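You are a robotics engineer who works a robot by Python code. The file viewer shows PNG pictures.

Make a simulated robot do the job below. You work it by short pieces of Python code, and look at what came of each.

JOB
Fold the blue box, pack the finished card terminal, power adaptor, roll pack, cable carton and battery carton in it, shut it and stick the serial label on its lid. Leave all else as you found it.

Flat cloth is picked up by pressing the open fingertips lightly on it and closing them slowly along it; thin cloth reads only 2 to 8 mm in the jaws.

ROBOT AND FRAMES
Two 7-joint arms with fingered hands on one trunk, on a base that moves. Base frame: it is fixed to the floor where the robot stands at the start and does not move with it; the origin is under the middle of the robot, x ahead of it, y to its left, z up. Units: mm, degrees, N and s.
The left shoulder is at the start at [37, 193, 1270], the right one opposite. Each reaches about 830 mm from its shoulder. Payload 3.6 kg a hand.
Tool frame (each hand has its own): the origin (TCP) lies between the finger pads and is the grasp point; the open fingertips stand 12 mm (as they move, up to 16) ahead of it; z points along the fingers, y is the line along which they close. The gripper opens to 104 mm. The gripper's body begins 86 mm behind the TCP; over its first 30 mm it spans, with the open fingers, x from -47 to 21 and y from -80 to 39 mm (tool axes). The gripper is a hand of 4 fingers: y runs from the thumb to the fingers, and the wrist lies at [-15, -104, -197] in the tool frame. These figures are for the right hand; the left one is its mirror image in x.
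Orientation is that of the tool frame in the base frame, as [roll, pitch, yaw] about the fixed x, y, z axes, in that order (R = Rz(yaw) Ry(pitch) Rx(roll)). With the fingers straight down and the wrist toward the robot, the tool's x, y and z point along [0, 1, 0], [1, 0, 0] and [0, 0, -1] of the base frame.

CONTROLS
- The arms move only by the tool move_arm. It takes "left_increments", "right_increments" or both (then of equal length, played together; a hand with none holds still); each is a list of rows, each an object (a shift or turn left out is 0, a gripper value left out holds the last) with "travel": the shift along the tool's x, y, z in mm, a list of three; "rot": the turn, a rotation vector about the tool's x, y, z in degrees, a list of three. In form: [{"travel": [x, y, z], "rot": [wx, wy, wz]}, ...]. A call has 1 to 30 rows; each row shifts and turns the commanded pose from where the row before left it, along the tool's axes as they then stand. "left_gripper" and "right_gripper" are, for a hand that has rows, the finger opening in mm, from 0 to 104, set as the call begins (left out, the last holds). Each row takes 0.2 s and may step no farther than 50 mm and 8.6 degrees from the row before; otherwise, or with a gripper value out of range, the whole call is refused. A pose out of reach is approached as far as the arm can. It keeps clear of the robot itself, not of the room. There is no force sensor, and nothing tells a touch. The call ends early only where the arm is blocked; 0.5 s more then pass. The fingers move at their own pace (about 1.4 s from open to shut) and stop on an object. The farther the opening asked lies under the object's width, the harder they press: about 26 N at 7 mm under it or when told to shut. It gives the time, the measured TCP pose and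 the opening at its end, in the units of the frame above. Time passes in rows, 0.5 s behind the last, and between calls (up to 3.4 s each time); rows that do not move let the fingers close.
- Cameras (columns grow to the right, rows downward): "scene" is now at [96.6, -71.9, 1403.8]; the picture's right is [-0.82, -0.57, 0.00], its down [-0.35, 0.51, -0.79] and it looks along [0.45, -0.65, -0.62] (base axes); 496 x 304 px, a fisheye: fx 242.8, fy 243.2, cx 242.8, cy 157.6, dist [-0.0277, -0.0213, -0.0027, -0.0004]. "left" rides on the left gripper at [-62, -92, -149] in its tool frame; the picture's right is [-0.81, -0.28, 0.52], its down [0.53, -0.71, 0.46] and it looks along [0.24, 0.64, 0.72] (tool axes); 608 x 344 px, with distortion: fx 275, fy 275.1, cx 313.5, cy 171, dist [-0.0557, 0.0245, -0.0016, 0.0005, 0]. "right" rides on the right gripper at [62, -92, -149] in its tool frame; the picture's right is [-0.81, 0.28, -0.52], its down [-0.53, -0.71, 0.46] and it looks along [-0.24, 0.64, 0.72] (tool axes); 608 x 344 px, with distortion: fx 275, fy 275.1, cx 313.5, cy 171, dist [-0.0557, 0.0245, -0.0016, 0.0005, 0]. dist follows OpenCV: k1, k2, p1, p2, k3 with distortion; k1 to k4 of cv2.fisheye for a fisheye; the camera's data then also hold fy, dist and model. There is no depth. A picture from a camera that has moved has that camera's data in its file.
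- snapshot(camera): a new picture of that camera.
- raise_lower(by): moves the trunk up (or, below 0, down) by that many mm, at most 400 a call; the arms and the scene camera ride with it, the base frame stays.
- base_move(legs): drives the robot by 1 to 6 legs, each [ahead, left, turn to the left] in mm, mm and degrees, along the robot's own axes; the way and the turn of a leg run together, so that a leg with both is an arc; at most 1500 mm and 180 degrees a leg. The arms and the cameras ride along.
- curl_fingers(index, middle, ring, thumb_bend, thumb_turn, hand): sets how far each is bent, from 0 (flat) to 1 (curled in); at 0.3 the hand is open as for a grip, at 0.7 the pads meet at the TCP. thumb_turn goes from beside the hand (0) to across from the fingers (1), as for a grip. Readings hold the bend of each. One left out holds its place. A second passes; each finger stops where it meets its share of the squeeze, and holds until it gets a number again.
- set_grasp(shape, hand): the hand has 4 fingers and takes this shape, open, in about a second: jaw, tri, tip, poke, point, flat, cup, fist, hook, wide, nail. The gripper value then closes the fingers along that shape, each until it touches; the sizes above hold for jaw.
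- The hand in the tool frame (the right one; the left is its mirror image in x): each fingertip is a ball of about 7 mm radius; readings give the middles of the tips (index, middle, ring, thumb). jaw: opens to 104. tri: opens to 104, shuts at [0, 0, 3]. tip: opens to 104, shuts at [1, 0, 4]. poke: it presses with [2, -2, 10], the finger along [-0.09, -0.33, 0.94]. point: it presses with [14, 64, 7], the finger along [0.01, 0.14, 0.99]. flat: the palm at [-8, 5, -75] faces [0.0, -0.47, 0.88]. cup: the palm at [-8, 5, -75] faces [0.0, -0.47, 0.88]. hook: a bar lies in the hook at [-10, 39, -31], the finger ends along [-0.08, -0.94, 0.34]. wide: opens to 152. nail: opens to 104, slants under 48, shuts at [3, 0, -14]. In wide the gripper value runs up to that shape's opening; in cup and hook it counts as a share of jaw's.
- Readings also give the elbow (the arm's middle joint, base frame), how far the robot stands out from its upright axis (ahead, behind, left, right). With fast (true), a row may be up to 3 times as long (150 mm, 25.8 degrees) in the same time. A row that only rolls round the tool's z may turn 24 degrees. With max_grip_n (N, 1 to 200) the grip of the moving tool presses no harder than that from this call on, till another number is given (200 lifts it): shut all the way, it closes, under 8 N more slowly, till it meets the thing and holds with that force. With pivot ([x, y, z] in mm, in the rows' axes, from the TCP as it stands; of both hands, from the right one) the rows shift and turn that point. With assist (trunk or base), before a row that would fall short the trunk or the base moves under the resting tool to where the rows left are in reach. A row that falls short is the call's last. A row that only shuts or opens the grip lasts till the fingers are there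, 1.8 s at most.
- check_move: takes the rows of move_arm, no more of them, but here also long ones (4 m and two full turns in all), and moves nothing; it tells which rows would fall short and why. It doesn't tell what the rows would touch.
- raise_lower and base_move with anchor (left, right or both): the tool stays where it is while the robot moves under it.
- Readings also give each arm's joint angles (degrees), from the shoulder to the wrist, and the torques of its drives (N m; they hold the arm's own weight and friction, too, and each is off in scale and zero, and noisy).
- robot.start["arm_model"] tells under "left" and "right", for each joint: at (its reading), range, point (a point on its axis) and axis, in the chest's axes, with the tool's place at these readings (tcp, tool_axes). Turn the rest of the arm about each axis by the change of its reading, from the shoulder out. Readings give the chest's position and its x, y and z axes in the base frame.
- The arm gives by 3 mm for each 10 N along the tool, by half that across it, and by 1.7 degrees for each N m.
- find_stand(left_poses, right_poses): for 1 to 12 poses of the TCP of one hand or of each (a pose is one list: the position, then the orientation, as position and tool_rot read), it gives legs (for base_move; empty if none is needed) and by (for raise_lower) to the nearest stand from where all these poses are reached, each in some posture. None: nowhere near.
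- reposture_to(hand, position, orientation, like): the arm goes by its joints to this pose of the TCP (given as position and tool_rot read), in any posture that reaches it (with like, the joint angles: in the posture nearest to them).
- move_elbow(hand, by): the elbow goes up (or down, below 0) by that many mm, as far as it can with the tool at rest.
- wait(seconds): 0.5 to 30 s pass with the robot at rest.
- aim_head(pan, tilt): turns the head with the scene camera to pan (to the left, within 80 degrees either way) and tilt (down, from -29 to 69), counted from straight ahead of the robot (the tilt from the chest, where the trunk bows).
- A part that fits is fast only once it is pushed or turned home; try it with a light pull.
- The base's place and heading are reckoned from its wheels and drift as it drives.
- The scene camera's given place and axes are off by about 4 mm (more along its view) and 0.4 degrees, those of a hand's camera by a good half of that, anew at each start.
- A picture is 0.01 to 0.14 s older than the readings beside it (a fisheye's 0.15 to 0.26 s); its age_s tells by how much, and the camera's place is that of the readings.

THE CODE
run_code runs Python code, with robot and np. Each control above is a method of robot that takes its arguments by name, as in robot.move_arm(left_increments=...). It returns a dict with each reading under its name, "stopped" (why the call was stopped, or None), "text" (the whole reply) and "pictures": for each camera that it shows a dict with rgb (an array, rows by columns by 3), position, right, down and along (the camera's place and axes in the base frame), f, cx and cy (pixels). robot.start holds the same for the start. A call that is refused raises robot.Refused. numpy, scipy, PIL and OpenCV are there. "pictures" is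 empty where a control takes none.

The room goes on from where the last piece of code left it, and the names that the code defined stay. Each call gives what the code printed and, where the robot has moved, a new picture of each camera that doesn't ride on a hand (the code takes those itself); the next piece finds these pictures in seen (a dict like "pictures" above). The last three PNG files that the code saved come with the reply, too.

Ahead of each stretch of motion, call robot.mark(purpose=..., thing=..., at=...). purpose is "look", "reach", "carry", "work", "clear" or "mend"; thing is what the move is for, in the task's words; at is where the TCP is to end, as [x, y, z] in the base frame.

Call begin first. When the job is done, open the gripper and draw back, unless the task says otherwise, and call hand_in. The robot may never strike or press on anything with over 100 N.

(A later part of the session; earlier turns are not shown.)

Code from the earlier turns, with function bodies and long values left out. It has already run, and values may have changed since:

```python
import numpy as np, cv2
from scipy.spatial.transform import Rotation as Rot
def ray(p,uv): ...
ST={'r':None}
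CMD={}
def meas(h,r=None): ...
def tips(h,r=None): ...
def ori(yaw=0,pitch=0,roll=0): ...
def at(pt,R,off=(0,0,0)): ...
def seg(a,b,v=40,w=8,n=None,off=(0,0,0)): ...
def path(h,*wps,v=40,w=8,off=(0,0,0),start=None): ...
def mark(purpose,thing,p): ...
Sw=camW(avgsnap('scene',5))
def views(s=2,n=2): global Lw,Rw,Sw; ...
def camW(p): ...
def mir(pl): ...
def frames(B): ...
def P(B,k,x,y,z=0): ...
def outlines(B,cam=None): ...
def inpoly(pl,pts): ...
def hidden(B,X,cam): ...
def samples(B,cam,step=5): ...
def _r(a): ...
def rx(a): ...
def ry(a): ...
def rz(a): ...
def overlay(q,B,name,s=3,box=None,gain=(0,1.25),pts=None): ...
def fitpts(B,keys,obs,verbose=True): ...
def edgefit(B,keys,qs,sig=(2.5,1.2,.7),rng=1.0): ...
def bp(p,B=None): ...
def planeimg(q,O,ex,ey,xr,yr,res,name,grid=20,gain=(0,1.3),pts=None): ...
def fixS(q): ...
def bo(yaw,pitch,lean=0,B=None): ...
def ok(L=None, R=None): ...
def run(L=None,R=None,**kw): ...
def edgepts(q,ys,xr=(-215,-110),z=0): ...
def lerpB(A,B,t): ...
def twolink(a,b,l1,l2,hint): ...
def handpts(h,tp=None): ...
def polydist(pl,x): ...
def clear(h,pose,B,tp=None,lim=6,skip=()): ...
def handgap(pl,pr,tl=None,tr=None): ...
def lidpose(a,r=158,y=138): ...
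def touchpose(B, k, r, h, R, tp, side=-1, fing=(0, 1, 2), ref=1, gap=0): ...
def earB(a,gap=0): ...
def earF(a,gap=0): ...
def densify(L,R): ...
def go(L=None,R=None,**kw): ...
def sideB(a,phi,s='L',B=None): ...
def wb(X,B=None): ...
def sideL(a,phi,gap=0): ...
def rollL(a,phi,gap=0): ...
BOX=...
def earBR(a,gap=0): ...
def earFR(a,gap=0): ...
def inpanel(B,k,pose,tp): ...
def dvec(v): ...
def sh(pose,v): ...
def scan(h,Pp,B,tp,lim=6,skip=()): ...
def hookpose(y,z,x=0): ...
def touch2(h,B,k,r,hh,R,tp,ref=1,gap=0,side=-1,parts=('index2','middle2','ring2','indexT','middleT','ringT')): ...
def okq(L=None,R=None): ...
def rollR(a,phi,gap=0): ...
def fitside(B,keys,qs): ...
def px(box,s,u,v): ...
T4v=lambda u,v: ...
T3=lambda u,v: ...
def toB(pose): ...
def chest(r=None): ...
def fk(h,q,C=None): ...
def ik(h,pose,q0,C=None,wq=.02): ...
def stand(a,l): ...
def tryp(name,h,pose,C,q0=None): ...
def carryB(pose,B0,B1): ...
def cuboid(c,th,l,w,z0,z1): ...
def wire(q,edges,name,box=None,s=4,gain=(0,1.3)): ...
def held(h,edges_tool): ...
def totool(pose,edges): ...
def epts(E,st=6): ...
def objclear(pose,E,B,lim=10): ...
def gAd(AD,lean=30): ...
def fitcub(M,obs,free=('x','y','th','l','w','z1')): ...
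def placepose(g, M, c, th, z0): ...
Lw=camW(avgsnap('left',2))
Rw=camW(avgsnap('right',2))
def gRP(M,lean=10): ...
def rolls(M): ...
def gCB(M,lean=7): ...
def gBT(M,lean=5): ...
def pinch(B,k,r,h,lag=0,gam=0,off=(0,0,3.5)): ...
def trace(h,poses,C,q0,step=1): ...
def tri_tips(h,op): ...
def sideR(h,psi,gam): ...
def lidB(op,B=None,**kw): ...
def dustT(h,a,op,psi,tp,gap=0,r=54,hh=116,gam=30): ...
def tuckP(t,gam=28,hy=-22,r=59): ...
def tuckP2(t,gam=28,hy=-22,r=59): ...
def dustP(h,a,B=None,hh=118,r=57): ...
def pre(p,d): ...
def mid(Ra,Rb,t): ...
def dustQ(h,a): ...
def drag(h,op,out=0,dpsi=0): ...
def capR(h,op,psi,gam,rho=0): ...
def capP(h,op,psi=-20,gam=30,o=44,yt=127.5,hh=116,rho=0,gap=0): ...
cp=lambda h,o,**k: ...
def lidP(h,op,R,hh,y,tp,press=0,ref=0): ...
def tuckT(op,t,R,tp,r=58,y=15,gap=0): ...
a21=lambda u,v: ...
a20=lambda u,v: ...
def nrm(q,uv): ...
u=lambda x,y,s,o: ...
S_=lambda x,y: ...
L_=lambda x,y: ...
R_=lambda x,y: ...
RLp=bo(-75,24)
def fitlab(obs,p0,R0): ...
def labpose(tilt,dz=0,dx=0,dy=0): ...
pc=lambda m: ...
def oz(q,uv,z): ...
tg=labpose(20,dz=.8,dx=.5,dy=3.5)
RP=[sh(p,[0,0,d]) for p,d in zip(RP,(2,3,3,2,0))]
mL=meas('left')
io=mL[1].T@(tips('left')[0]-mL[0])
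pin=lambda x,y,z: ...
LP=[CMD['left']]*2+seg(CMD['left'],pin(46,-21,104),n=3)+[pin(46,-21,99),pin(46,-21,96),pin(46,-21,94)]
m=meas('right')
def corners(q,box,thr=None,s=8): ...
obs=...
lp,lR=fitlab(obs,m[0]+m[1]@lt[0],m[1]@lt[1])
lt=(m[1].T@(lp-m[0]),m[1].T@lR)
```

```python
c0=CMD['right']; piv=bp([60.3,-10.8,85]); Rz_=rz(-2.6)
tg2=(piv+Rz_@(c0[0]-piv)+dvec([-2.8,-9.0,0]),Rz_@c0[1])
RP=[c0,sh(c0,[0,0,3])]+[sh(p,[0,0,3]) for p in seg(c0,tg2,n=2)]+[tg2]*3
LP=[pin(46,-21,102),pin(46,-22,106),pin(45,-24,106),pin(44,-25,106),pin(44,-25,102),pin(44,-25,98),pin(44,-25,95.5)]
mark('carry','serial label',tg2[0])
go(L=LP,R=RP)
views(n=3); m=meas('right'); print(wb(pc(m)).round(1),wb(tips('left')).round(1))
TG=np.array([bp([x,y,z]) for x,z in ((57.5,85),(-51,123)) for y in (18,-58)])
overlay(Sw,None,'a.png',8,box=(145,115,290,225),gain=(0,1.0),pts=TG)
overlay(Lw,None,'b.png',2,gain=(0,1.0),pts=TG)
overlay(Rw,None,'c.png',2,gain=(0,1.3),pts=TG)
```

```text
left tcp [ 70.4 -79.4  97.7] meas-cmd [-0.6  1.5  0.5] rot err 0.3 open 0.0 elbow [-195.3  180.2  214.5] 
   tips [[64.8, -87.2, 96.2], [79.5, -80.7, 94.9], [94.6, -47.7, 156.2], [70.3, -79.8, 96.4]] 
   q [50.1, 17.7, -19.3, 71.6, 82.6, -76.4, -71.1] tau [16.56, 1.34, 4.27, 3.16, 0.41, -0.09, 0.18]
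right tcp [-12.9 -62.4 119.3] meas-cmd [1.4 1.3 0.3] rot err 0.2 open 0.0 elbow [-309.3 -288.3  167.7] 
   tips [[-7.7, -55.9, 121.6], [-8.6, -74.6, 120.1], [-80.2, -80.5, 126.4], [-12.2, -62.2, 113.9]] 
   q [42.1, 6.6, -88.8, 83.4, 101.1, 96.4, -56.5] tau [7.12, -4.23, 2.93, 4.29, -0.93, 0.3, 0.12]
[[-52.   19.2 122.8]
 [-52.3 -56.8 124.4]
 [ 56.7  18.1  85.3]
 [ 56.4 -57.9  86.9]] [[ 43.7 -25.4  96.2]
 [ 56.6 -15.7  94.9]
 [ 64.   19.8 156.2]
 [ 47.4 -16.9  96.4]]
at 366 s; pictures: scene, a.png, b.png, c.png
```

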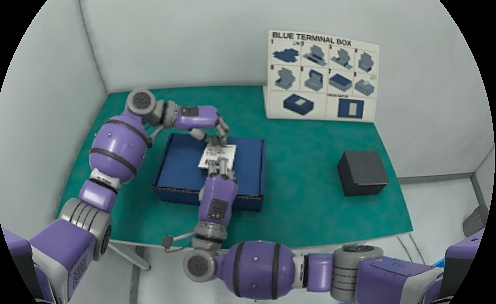

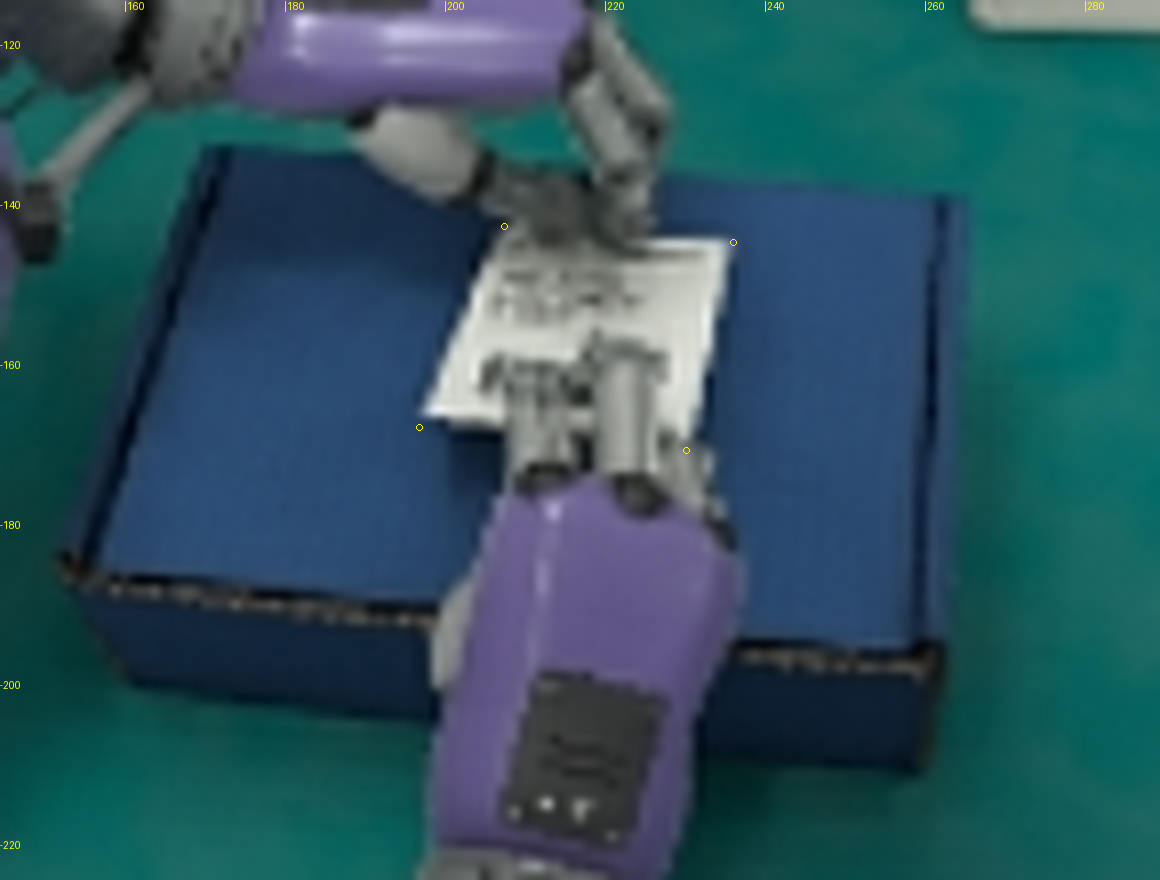

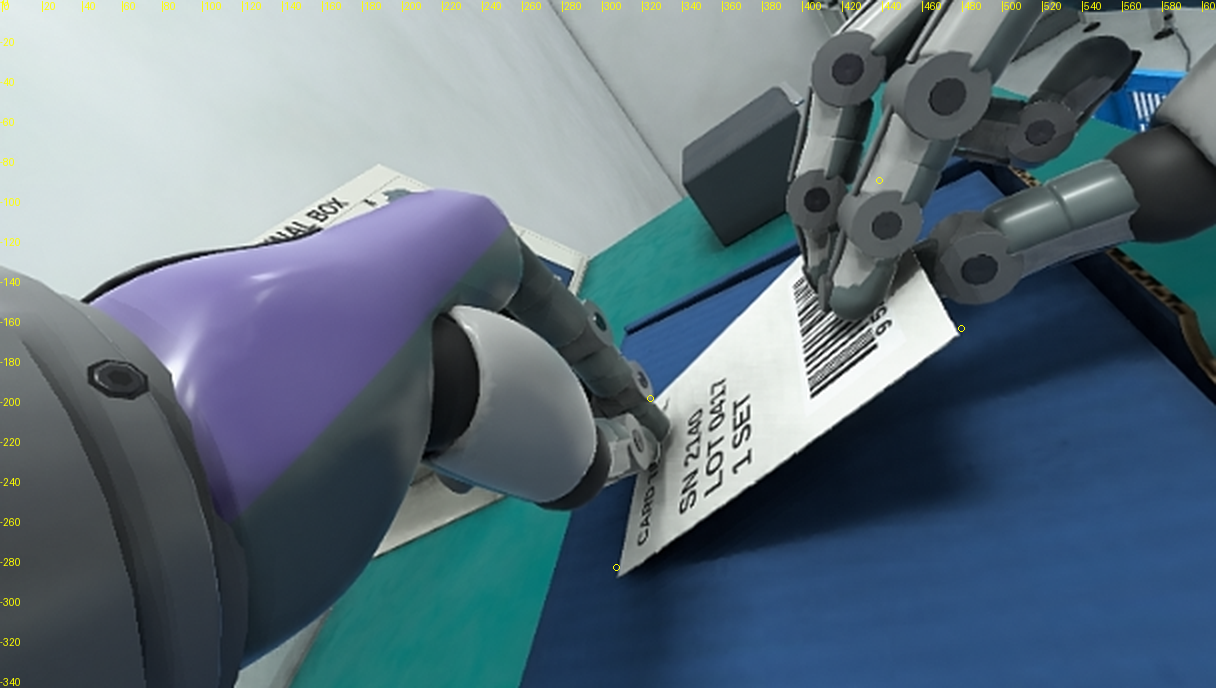

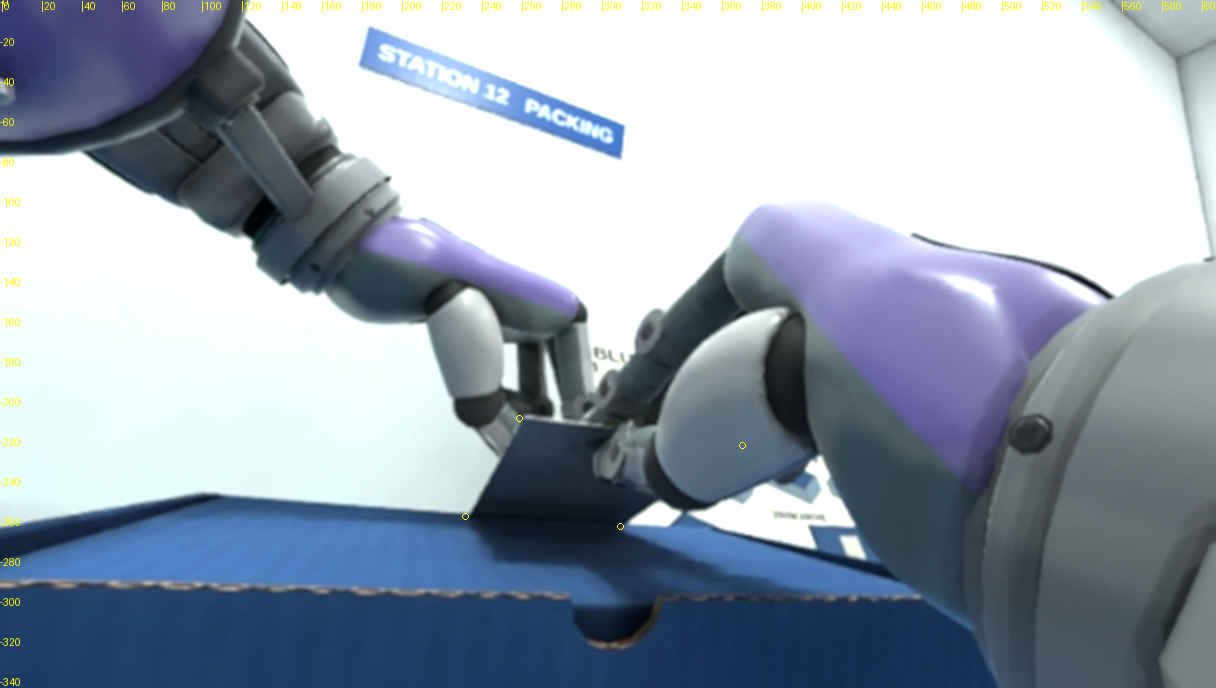

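```python
c0=CMD['right']
RP=[sh(c0,d) for d in ([0,0,1],[0,0,3],[-1,0,5],[-5,0,5],[-12,0,4],[-20,0,4],[-28,0,6],[-34,0,12])]
LP=[pin(44,-25,z) for z in (94,93.5,93,92.5,92,91.5,91,90.5)]
mark('clear','serial label',RP[-1][0])
go(L=LP,R=RP,rg=18)
views(n=3); print(wb(tips('left')).round(1))
TG=np.array([bp([x,y,z]) for x,z in ((57.5,84),(-57.5,82.5)) for y in (18,-58)])
overlay(Sw,None,'a.png',8,box=(145,115,290,225),gain=(0,1.0),pts=TG)
overlay(Lw,None,'b.png',2,gain=(0,1.0),pts=TG)
overlay(Rw,None,'c.png',2,gain=(0,1.3),pts=TG)
```

```text
left tcp [ 70.8 -81.1  94.6] meas-cmd [-0.1 -0.2  2.4] rot err 0.2 open 0.0 elbow [-199.3  176.8  215.1] 
   tips [[64.8, -88.9, 94.3], [79.9, -82.4, 91.8], [95.1, -49.5, 153.2], [70.9, -82.4, 94.7]] 
   q [49.9, 17.5, -19.3, 70.8, 82.5, -76.2, -72.0] tau [16.78, 1.69, 4.46, 3.23, 0.4, 0.16, 0.18]
right tcp [-45.8 -55.2 132.1] meas-cmd [1.7 0.9 1.1] rot err 0.3 open 19.4 elbow [-329.2 -291.7  160. ] 
   tips [[-36.6, -53.7, 147.9], [-38.7, -70.7, 140.8], [-104.9, -71.7, 134.5], [-46.8, -47.6, 115.9]] 
   q [38.0, 7.3, -88.4, 89.3, 96.7, 97.6, -61.4] tau [6.27, -4.78, 2.48, 4.53, -1.14, 0.06, 0.13]
[[ 44.1 -27.1  94.3]
 [ 57.4 -17.3  91.8]
 [ 64.9  18.1 153.2]
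 [ 48.6 -19.3  94.7]]
at 369 s; pictures: scene, a.png, b.png, c.png
```

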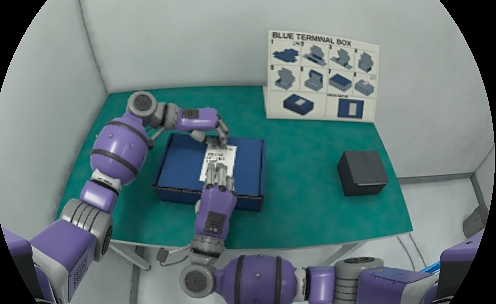

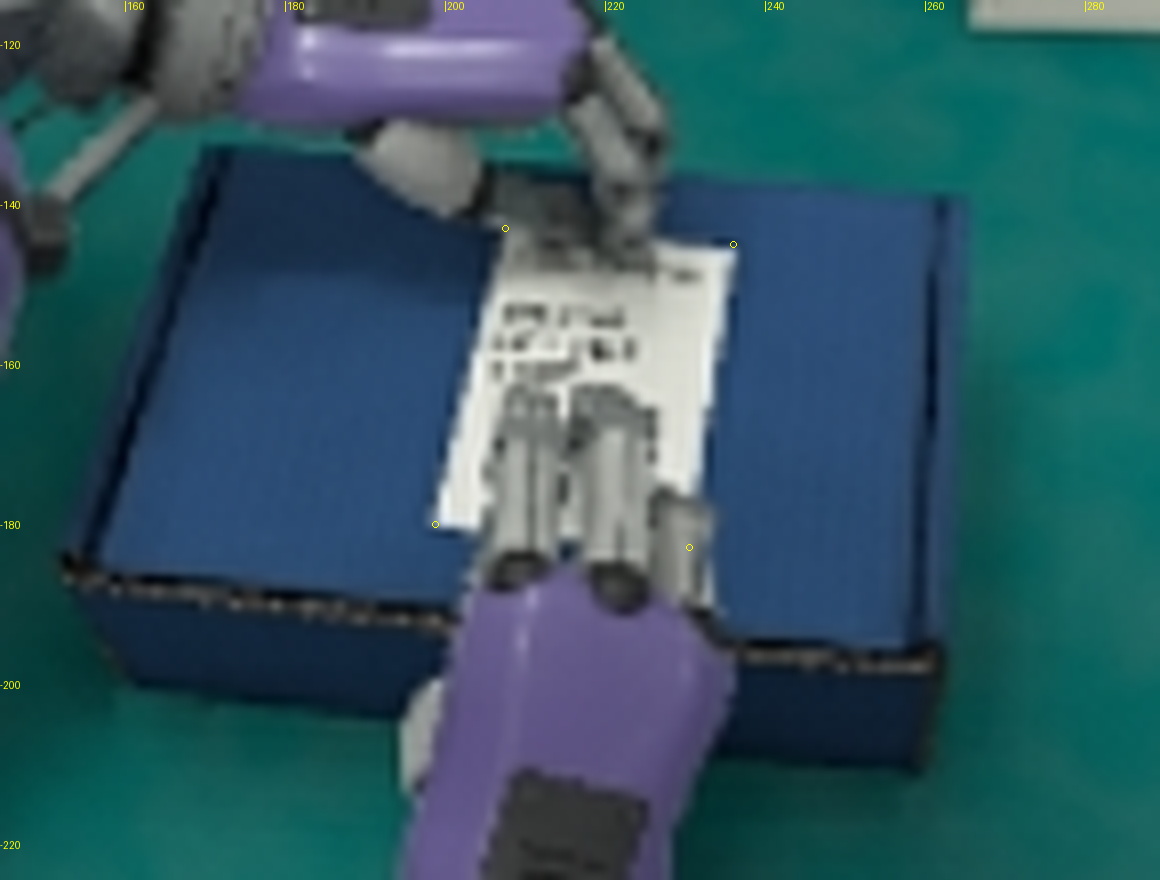

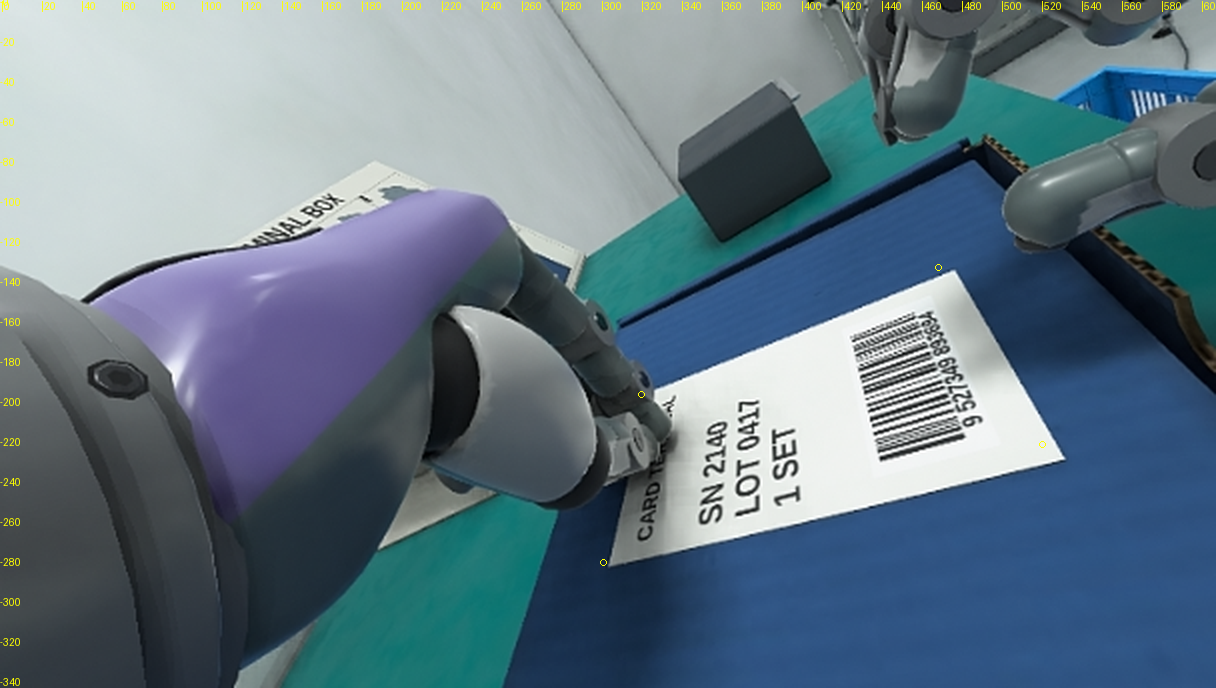

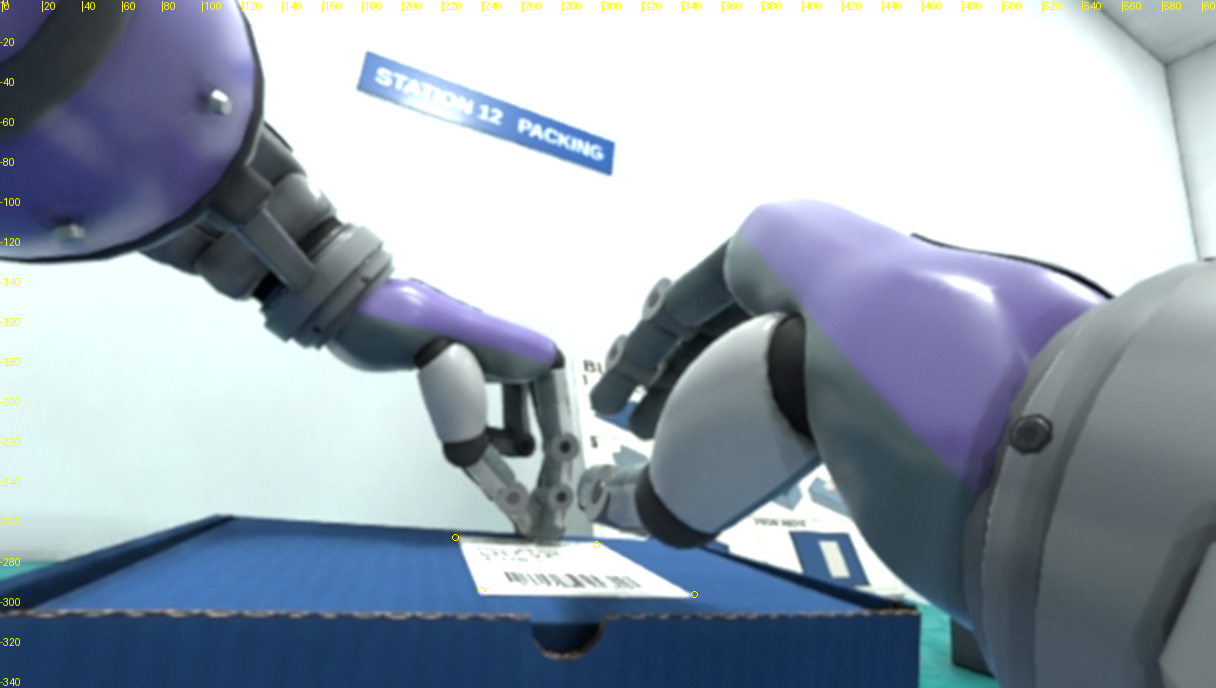

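```python
RRp=bo(20,36)
pr=lambda x,y,z:at(bp([x,y,z]),RRp,(0,0,3))
RP=seg(CMD['right'],pr(-48,-20,108),n=5)+[pr(-46,-20,99),pr(-46,-20,93),pr(-46,-20,89),pr(-46,-20,87.5),pr(-46,-20,87.5)]
zc=lambda x,d:93.3-(44-x)*.016-d
LP=[pin(44,-25,zc(44,3))]*7+[pin(44,-25,zc(44,4))]*3
ST1=[(42,-37),(40,-47),(27,-47),(14,-47),(2,-46),(0,-34),(0,-22),(0,-10),(2,0),(14,1),(27,1),(40,1),(40,-11),(36,-23),(22,-23),(10,-23),(0,-23)]
LS=[pin(x,y,zc(x,3.3)) for x,y in ST1]
tl=ST['r']['left_fingertips']; tr=np.array(tl)*[-1,1,1]
print(min(handgap(p,RP[-1],tl,tr) for p in LS),okq(L=LP+LS,R=RP)); print(clear('right',pr(-46,-20,90.5),BOX,tr,lim=10))
trace('right',RP,chest(),ST['r']['right_joint angles'],step=4)
```

```text
(18, np.str_('thumb1'), np.str_('index2')) ok
{'indexT/lid': 4, 'middleT/lid': 1, 'thumb2/lid': 9, 'thumbT/lid': 4}
  0 [-68, -20, 127] e0.0 [39, 12, -89, 97, 103, 92, -69] elb [-328, -316, 163] wr [-266, -37, 117] sw 441
  4 [-50, -21, 110] e0.0 [52, 24, -86, 116, 146, 76, -99] elb [-283, -385, 209] wr [-222, -102, 209] sw 366
  8 [-48, -21, 90] e0.0 [51, 23, -87, 113, 144, 74, -96] elb [-287, -383, 206] wr [-220, -102, 188] sw 381
  9 [-48, -21, 90] e0.0 [51, 23, -87, 113, 144, 74, -96] elb [-287, -383, 206] wr [-220, -102, 188] sw 381
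at 369 s; pictures: scene
```

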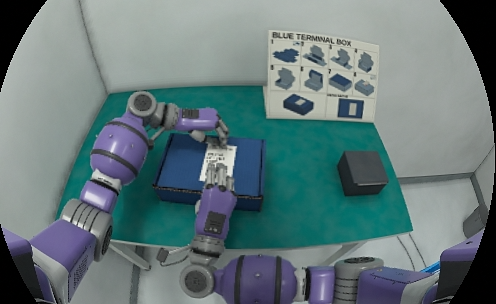

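```python
mark('work','serial label',RP[-1][0])
go(L=LP,R=RP,rg=0)
views(n=2); print(wb(tips('left')).round(1),wb(tips('right')).round(1))
overlay(Sw,None,'a.png',8,box=(145,115,290,225),gain=(0,1.0),pts=TG)
overlay(Lw,None,'b.png',2,gain=(0,1.0),pts=TG)
overlay(Rw,None,'c.png',2,gain=(0,1.0),pts=TG)
```

```text
left tcp [ 71.1 -81.2  94.6] meas-cmd [ 0.2 -0.3  3.6] rot err 0.4 open 0.0 elbow [-199.8  176.1  213.2] 
   tips [[65.1, -89.0, 94.3], [80.3, -82.5, 91.8], [95.4, -49.5, 153.1], [71.3, -82.5, 94.7]] 
   q [50.0, 17.4, -19.3, 70.5, 82.6, -76.2, -72.2] tau [16.39, 1.91, 4.2, 2.68, 0.03, 0.2, 0.16]
right tcp [-21.5 -59.5  90.7] meas-cmd [1.7 2.9 0.8] rot err 0.2 open 0.2 elbow [-298.3 -379.5  199.5] 
   tips [[-18.1, -51.9, 88.3], [-28.5, -70.2, 88.5], [-59.3, -89.9, 141.4], [-16.4, -60.8, 97.0]] 
   q [48.1, 22.9, -83.3, 112.6, 142.8, 71.9, -99.0] tau [8.04, -0.87, 4.02, 4.29, -0.77, -0.1, 0.04]
[[ 44.4 -27.1  94.3]
 [ 57.8 -17.3  91.8]
 [ 65.2  18.2 153.1]
 [ 49.  -19.3  94.7]] [[-45.   -9.2  88.3]
 [-51.  -29.5  88.5]
 [-76.7 -55.5 141.4]
 [-41.3 -17.6  97. ]]
at 376 s; pictures: scene, a.png, b.png, c.png
```

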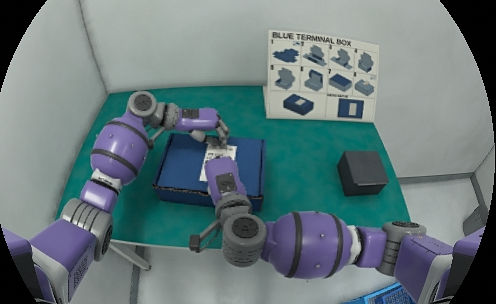

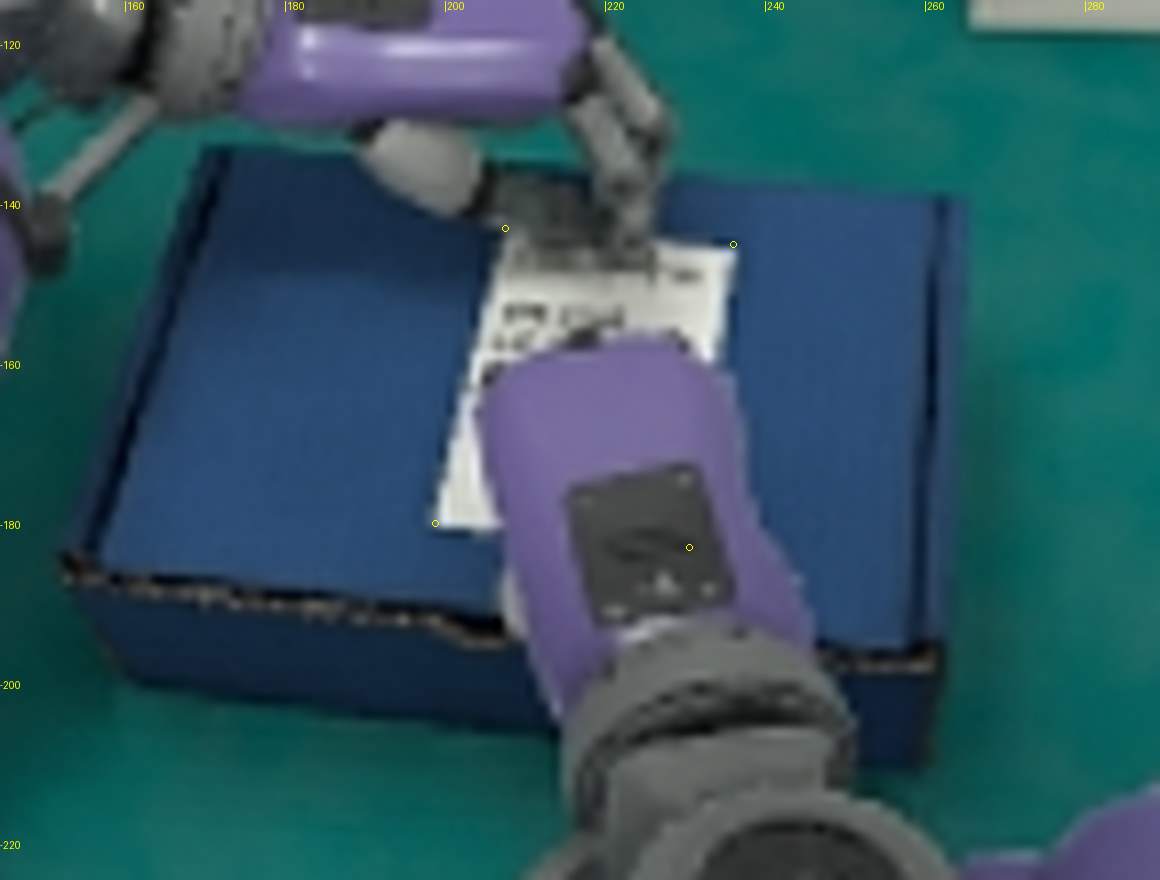

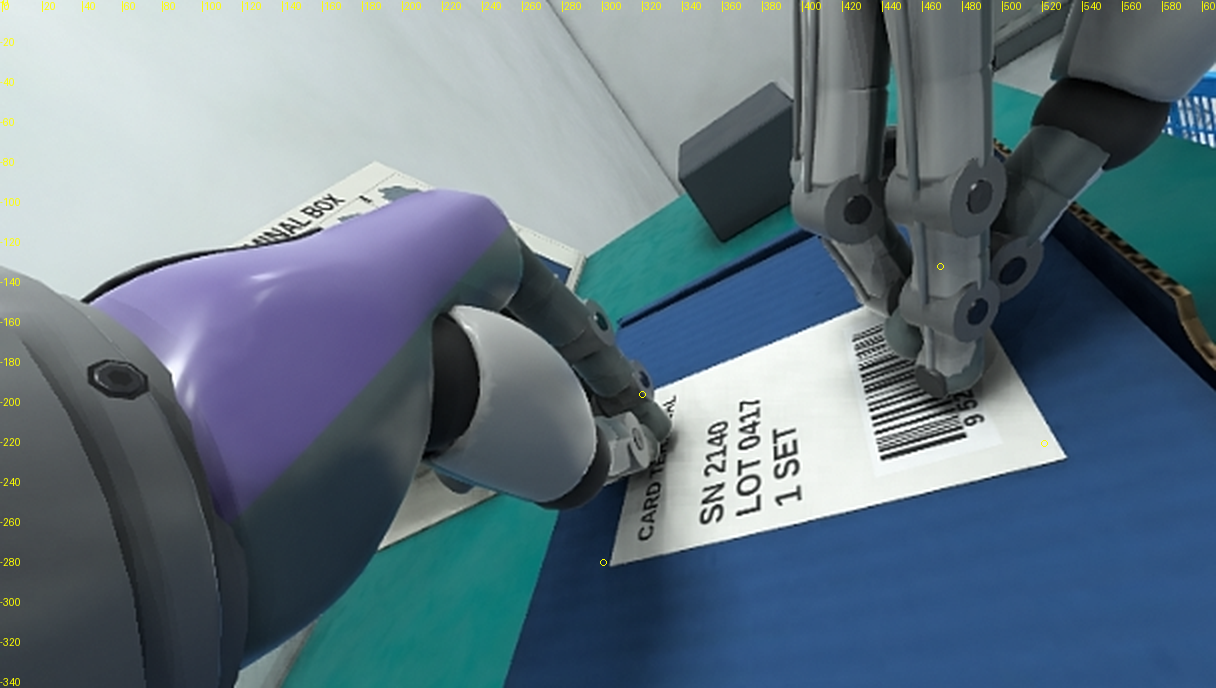

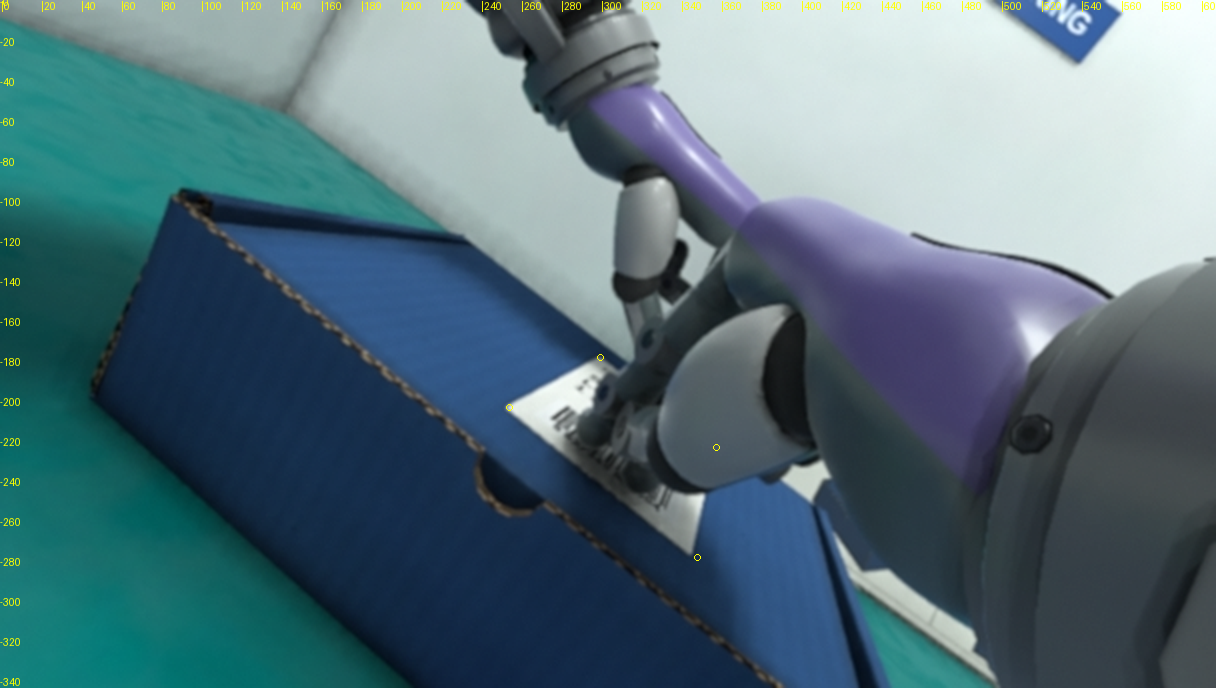

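```python
zc=lambda x,d:93.0-(44-x)*.03-d
ST1=[(40,-30),(37,-40),(34,-50),(20,-50),(6,-50),(2,-38),(2,-26),(2,-14),(6,-2),(20,-2),(34,-2),(36,-13),(32,-25),(18,-25),(4,-25)]
LS=[pin(x,y,zc(x,3.3)) for x,y in ST1]
RP=[pr(-46,-20,86),pr(-46,-20,84.5)]
mark('work','serial label',LS[-1][0])
go(L=LS,R=RP)
views(n=2); print(wb(tips('left')).round(1),wb(tips('right')).round(1))
overlay(Sw,None,'a.png',8,box=(145,115,290,225),gain=(0,1.0),pts=TG)
overlay(Lw,None,'b.png',2,gain=(0,1.0),pts=TG)
overlay(Rw,None,'c.png',2,gain=(0,1.0),pts=TG)
```

```text
left tcp [ 33.1 -73.9  91.9] meas-cmd [ 1.2 -1.9  1.7] rot err 0.6 open 0.0 elbow [-229.4  197.2  192.7] 
   tips [[27.1, -81.8, 91.6], [42.3, -75.1, 89.2], [56.9, -42.0, 150.5], [33.3, -75.2, 92.0]] 
   q [42.3, 20.7, -18.2, 82.7, 82.5, -75.2, -67.8] tau [12.06, 2.59, 4.41, 2.43, 0.2, -0.51, 0.24]
right tcp [-20.8 -60.8  90.3] meas-cmd [2.4 1.5 3.4] rot err 0.4 open 0.2 elbow [-298.3 -379.5  199.5] 
   tips [[-18.1, -51.2, 88.2], [-26.4, -71.8, 87.7], [-58.2, -90.9, 133.3], [-16.7, -60.1, 95.0]] 
   q [48.1, 23.0, -83.2, 112.4, 142.6, 71.7, -98.8] tau [6.46, 0.14, 3.1, 3.2, -0.18, -0.02, 0.08]
[[  5.8 -28.4  91.6]
 [ 19.1 -18.6  89.2]
 [ 25.9  16.9 150.5]
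 [ 10.3 -20.6  92. ]] [[-45.1  -8.6  88.2]
 [-48.6 -30.5  87.7]
 [-75.4 -56.2 133.3]
 [-41.8 -17.   95. ]]
at 383 s; pictures: scene, a.png, b.png, c.png
```

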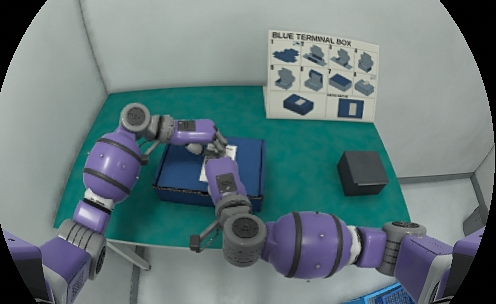

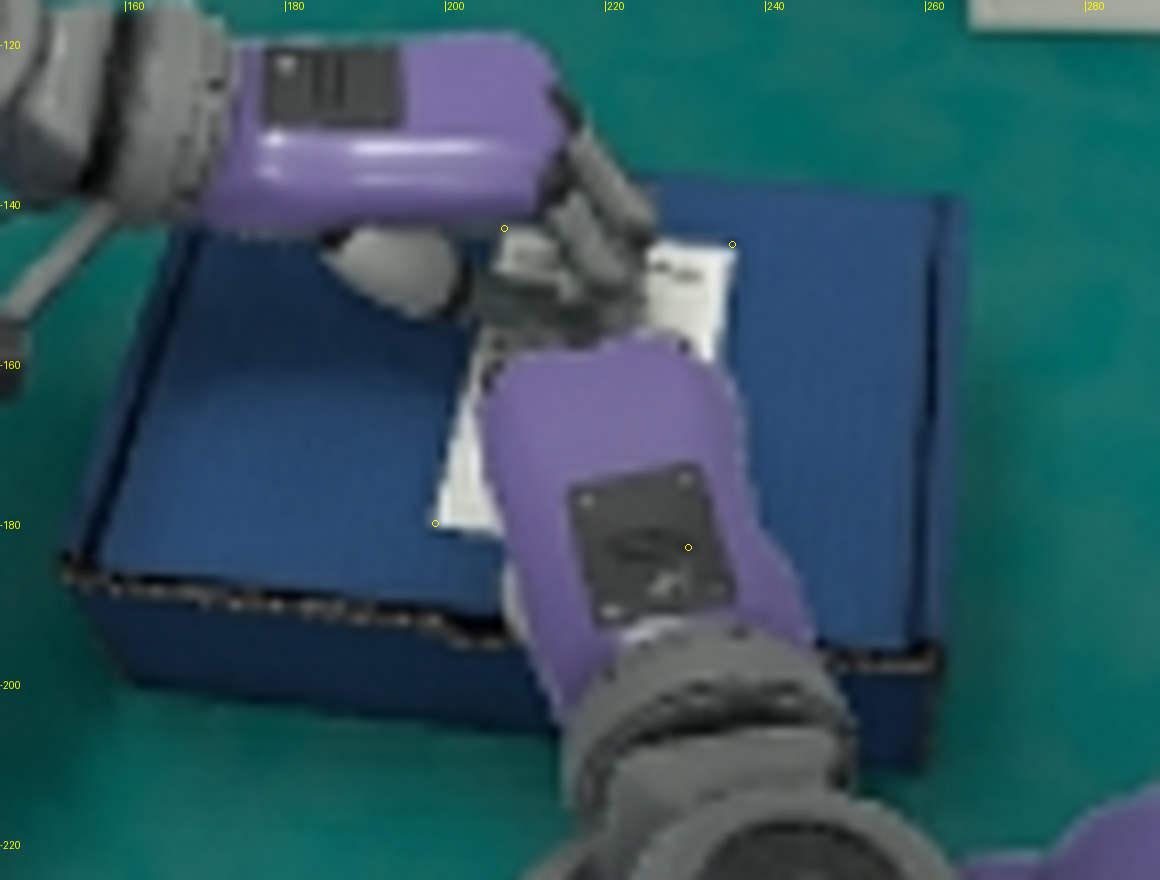

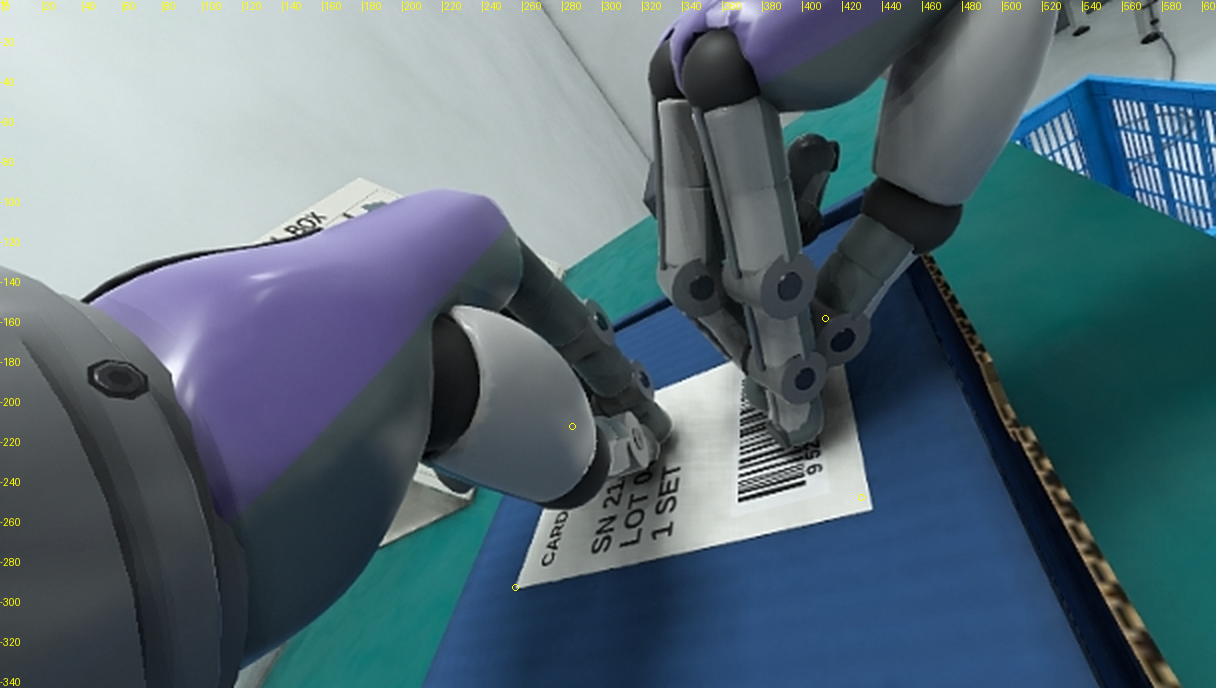

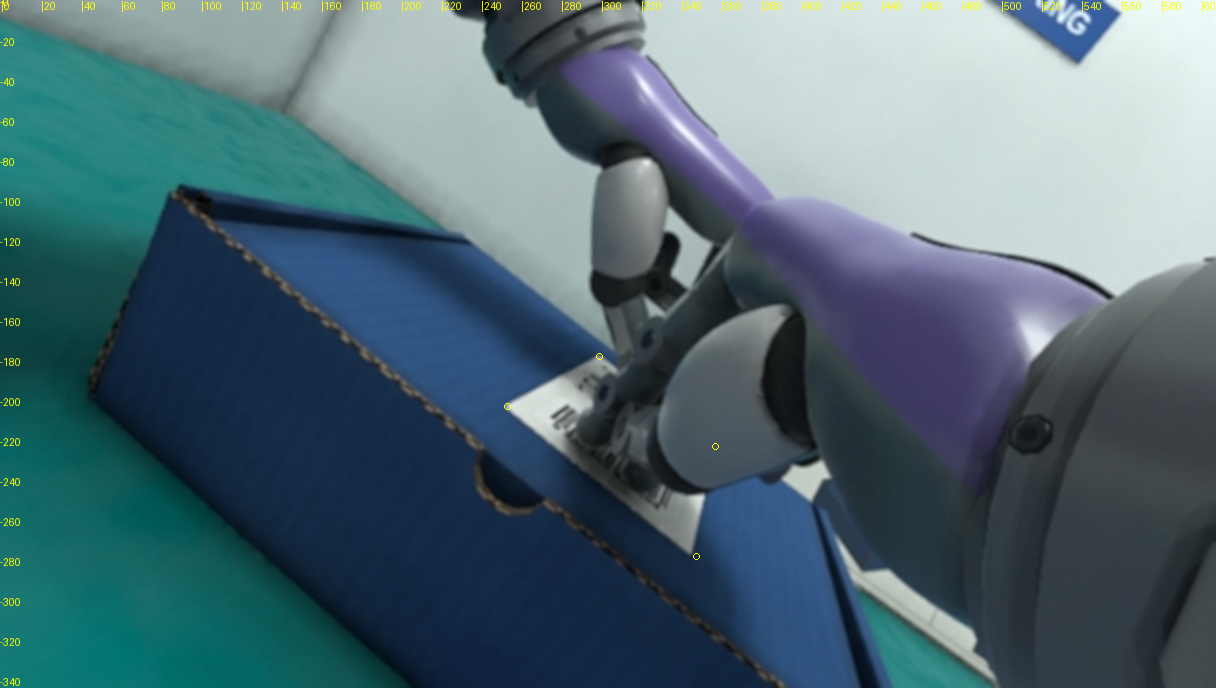

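```python
c0=CMD['right']; endR=(np.array([-150,-270,190.]),ori(10,45))
RP=[sh(c0,[-2,0,12]),sh(c0,[-14,-6,34])]+path('right',endR,start=sh(c0,[-14,-6,34]),v=36)
ST2=[(4,-25),(4,-25),(-3,-36),(-12,-50),(-29,-50),(-46,-50),(-50,-35),(-50,-19),(-46,-3)]
LS=[pin(x,y,zc(x,3.3)) for x,y in ST2]
print(len(RP),okq(L=LS,R=RP),[handgap(a,b,tl,tri_tips('right',o))[0] for a,b,o in zip(LS,RP,(10,25,40,60,70,80,80,80,80))])
mark('work','serial label',LS[-1][0])
go(L=LS[:2],R=RP[:2],quiet=True)
go(L=LS[2:],R=RP[2:],rg=80)
views(n=2); print(wb(tips('left')).round(1))
overlay(Sw,None,'a.png',8,box=(145,115,290,225),gain=(0,1.0),pts=TG)
overlay(Lw,None,'b.png',2,gain=(0,1.0),pts=TG)
```

```text
9 right hand would fall short: row 7, 8, 9 (row 7: joint 4 at its end (1 is at the shoulder); short by 8.0 mm and 0.0 degrees; the last pose is in reach [24, 26, 29, 29, 48, 78, 126, 176, 226]
left tcp [-22.7 -72.5  89.8] meas-cmd [-10.7 -33.    1.1] rot err 0.5 open 0.0 elbow [-274.8  223.   177.3] 
   tips [[-28.7, -80.3, 89.5], [-13.5, -73.8, 87.0], [1.5, -40.6, 148.2], [-22.5, -73.7, 89.9]] 
   q [32.4, 23.9, -17.5, 97.4, 81.4, -73.0, -62.4] tau [10.77, 3.78, 5.02, 1.71, -0.6, -0.32, 0.2]
right tcp [-111.9 -200.1  166.1] meas-cmd [ 38.1  69.9 -23.9] rot err 3.0 open 79.5 elbow [-393.5 -527.1  282.3] 
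   tips [[-76.5, -184.5, 195.4], [-73.8, -203.1, 194.9], [-149.9, -231.6, 201.5], [-145.5, -205.8, 131.4]] 
   q [42.3, 58.6, -84.2, 144.0, 131.4, 68.4, -91.6] tau [4.95, 5.38, 4.01, 5.14, -1.0, 0.04, 0.09]
[[-49.  -39.3  89.5]
 [-35.6 -29.6  87. ]
 [-28.4   6.1 148.2]
 [-44.4 -31.6  89.9]]
at 389 s; pictures: scene, c.png, a.png, b.png
```

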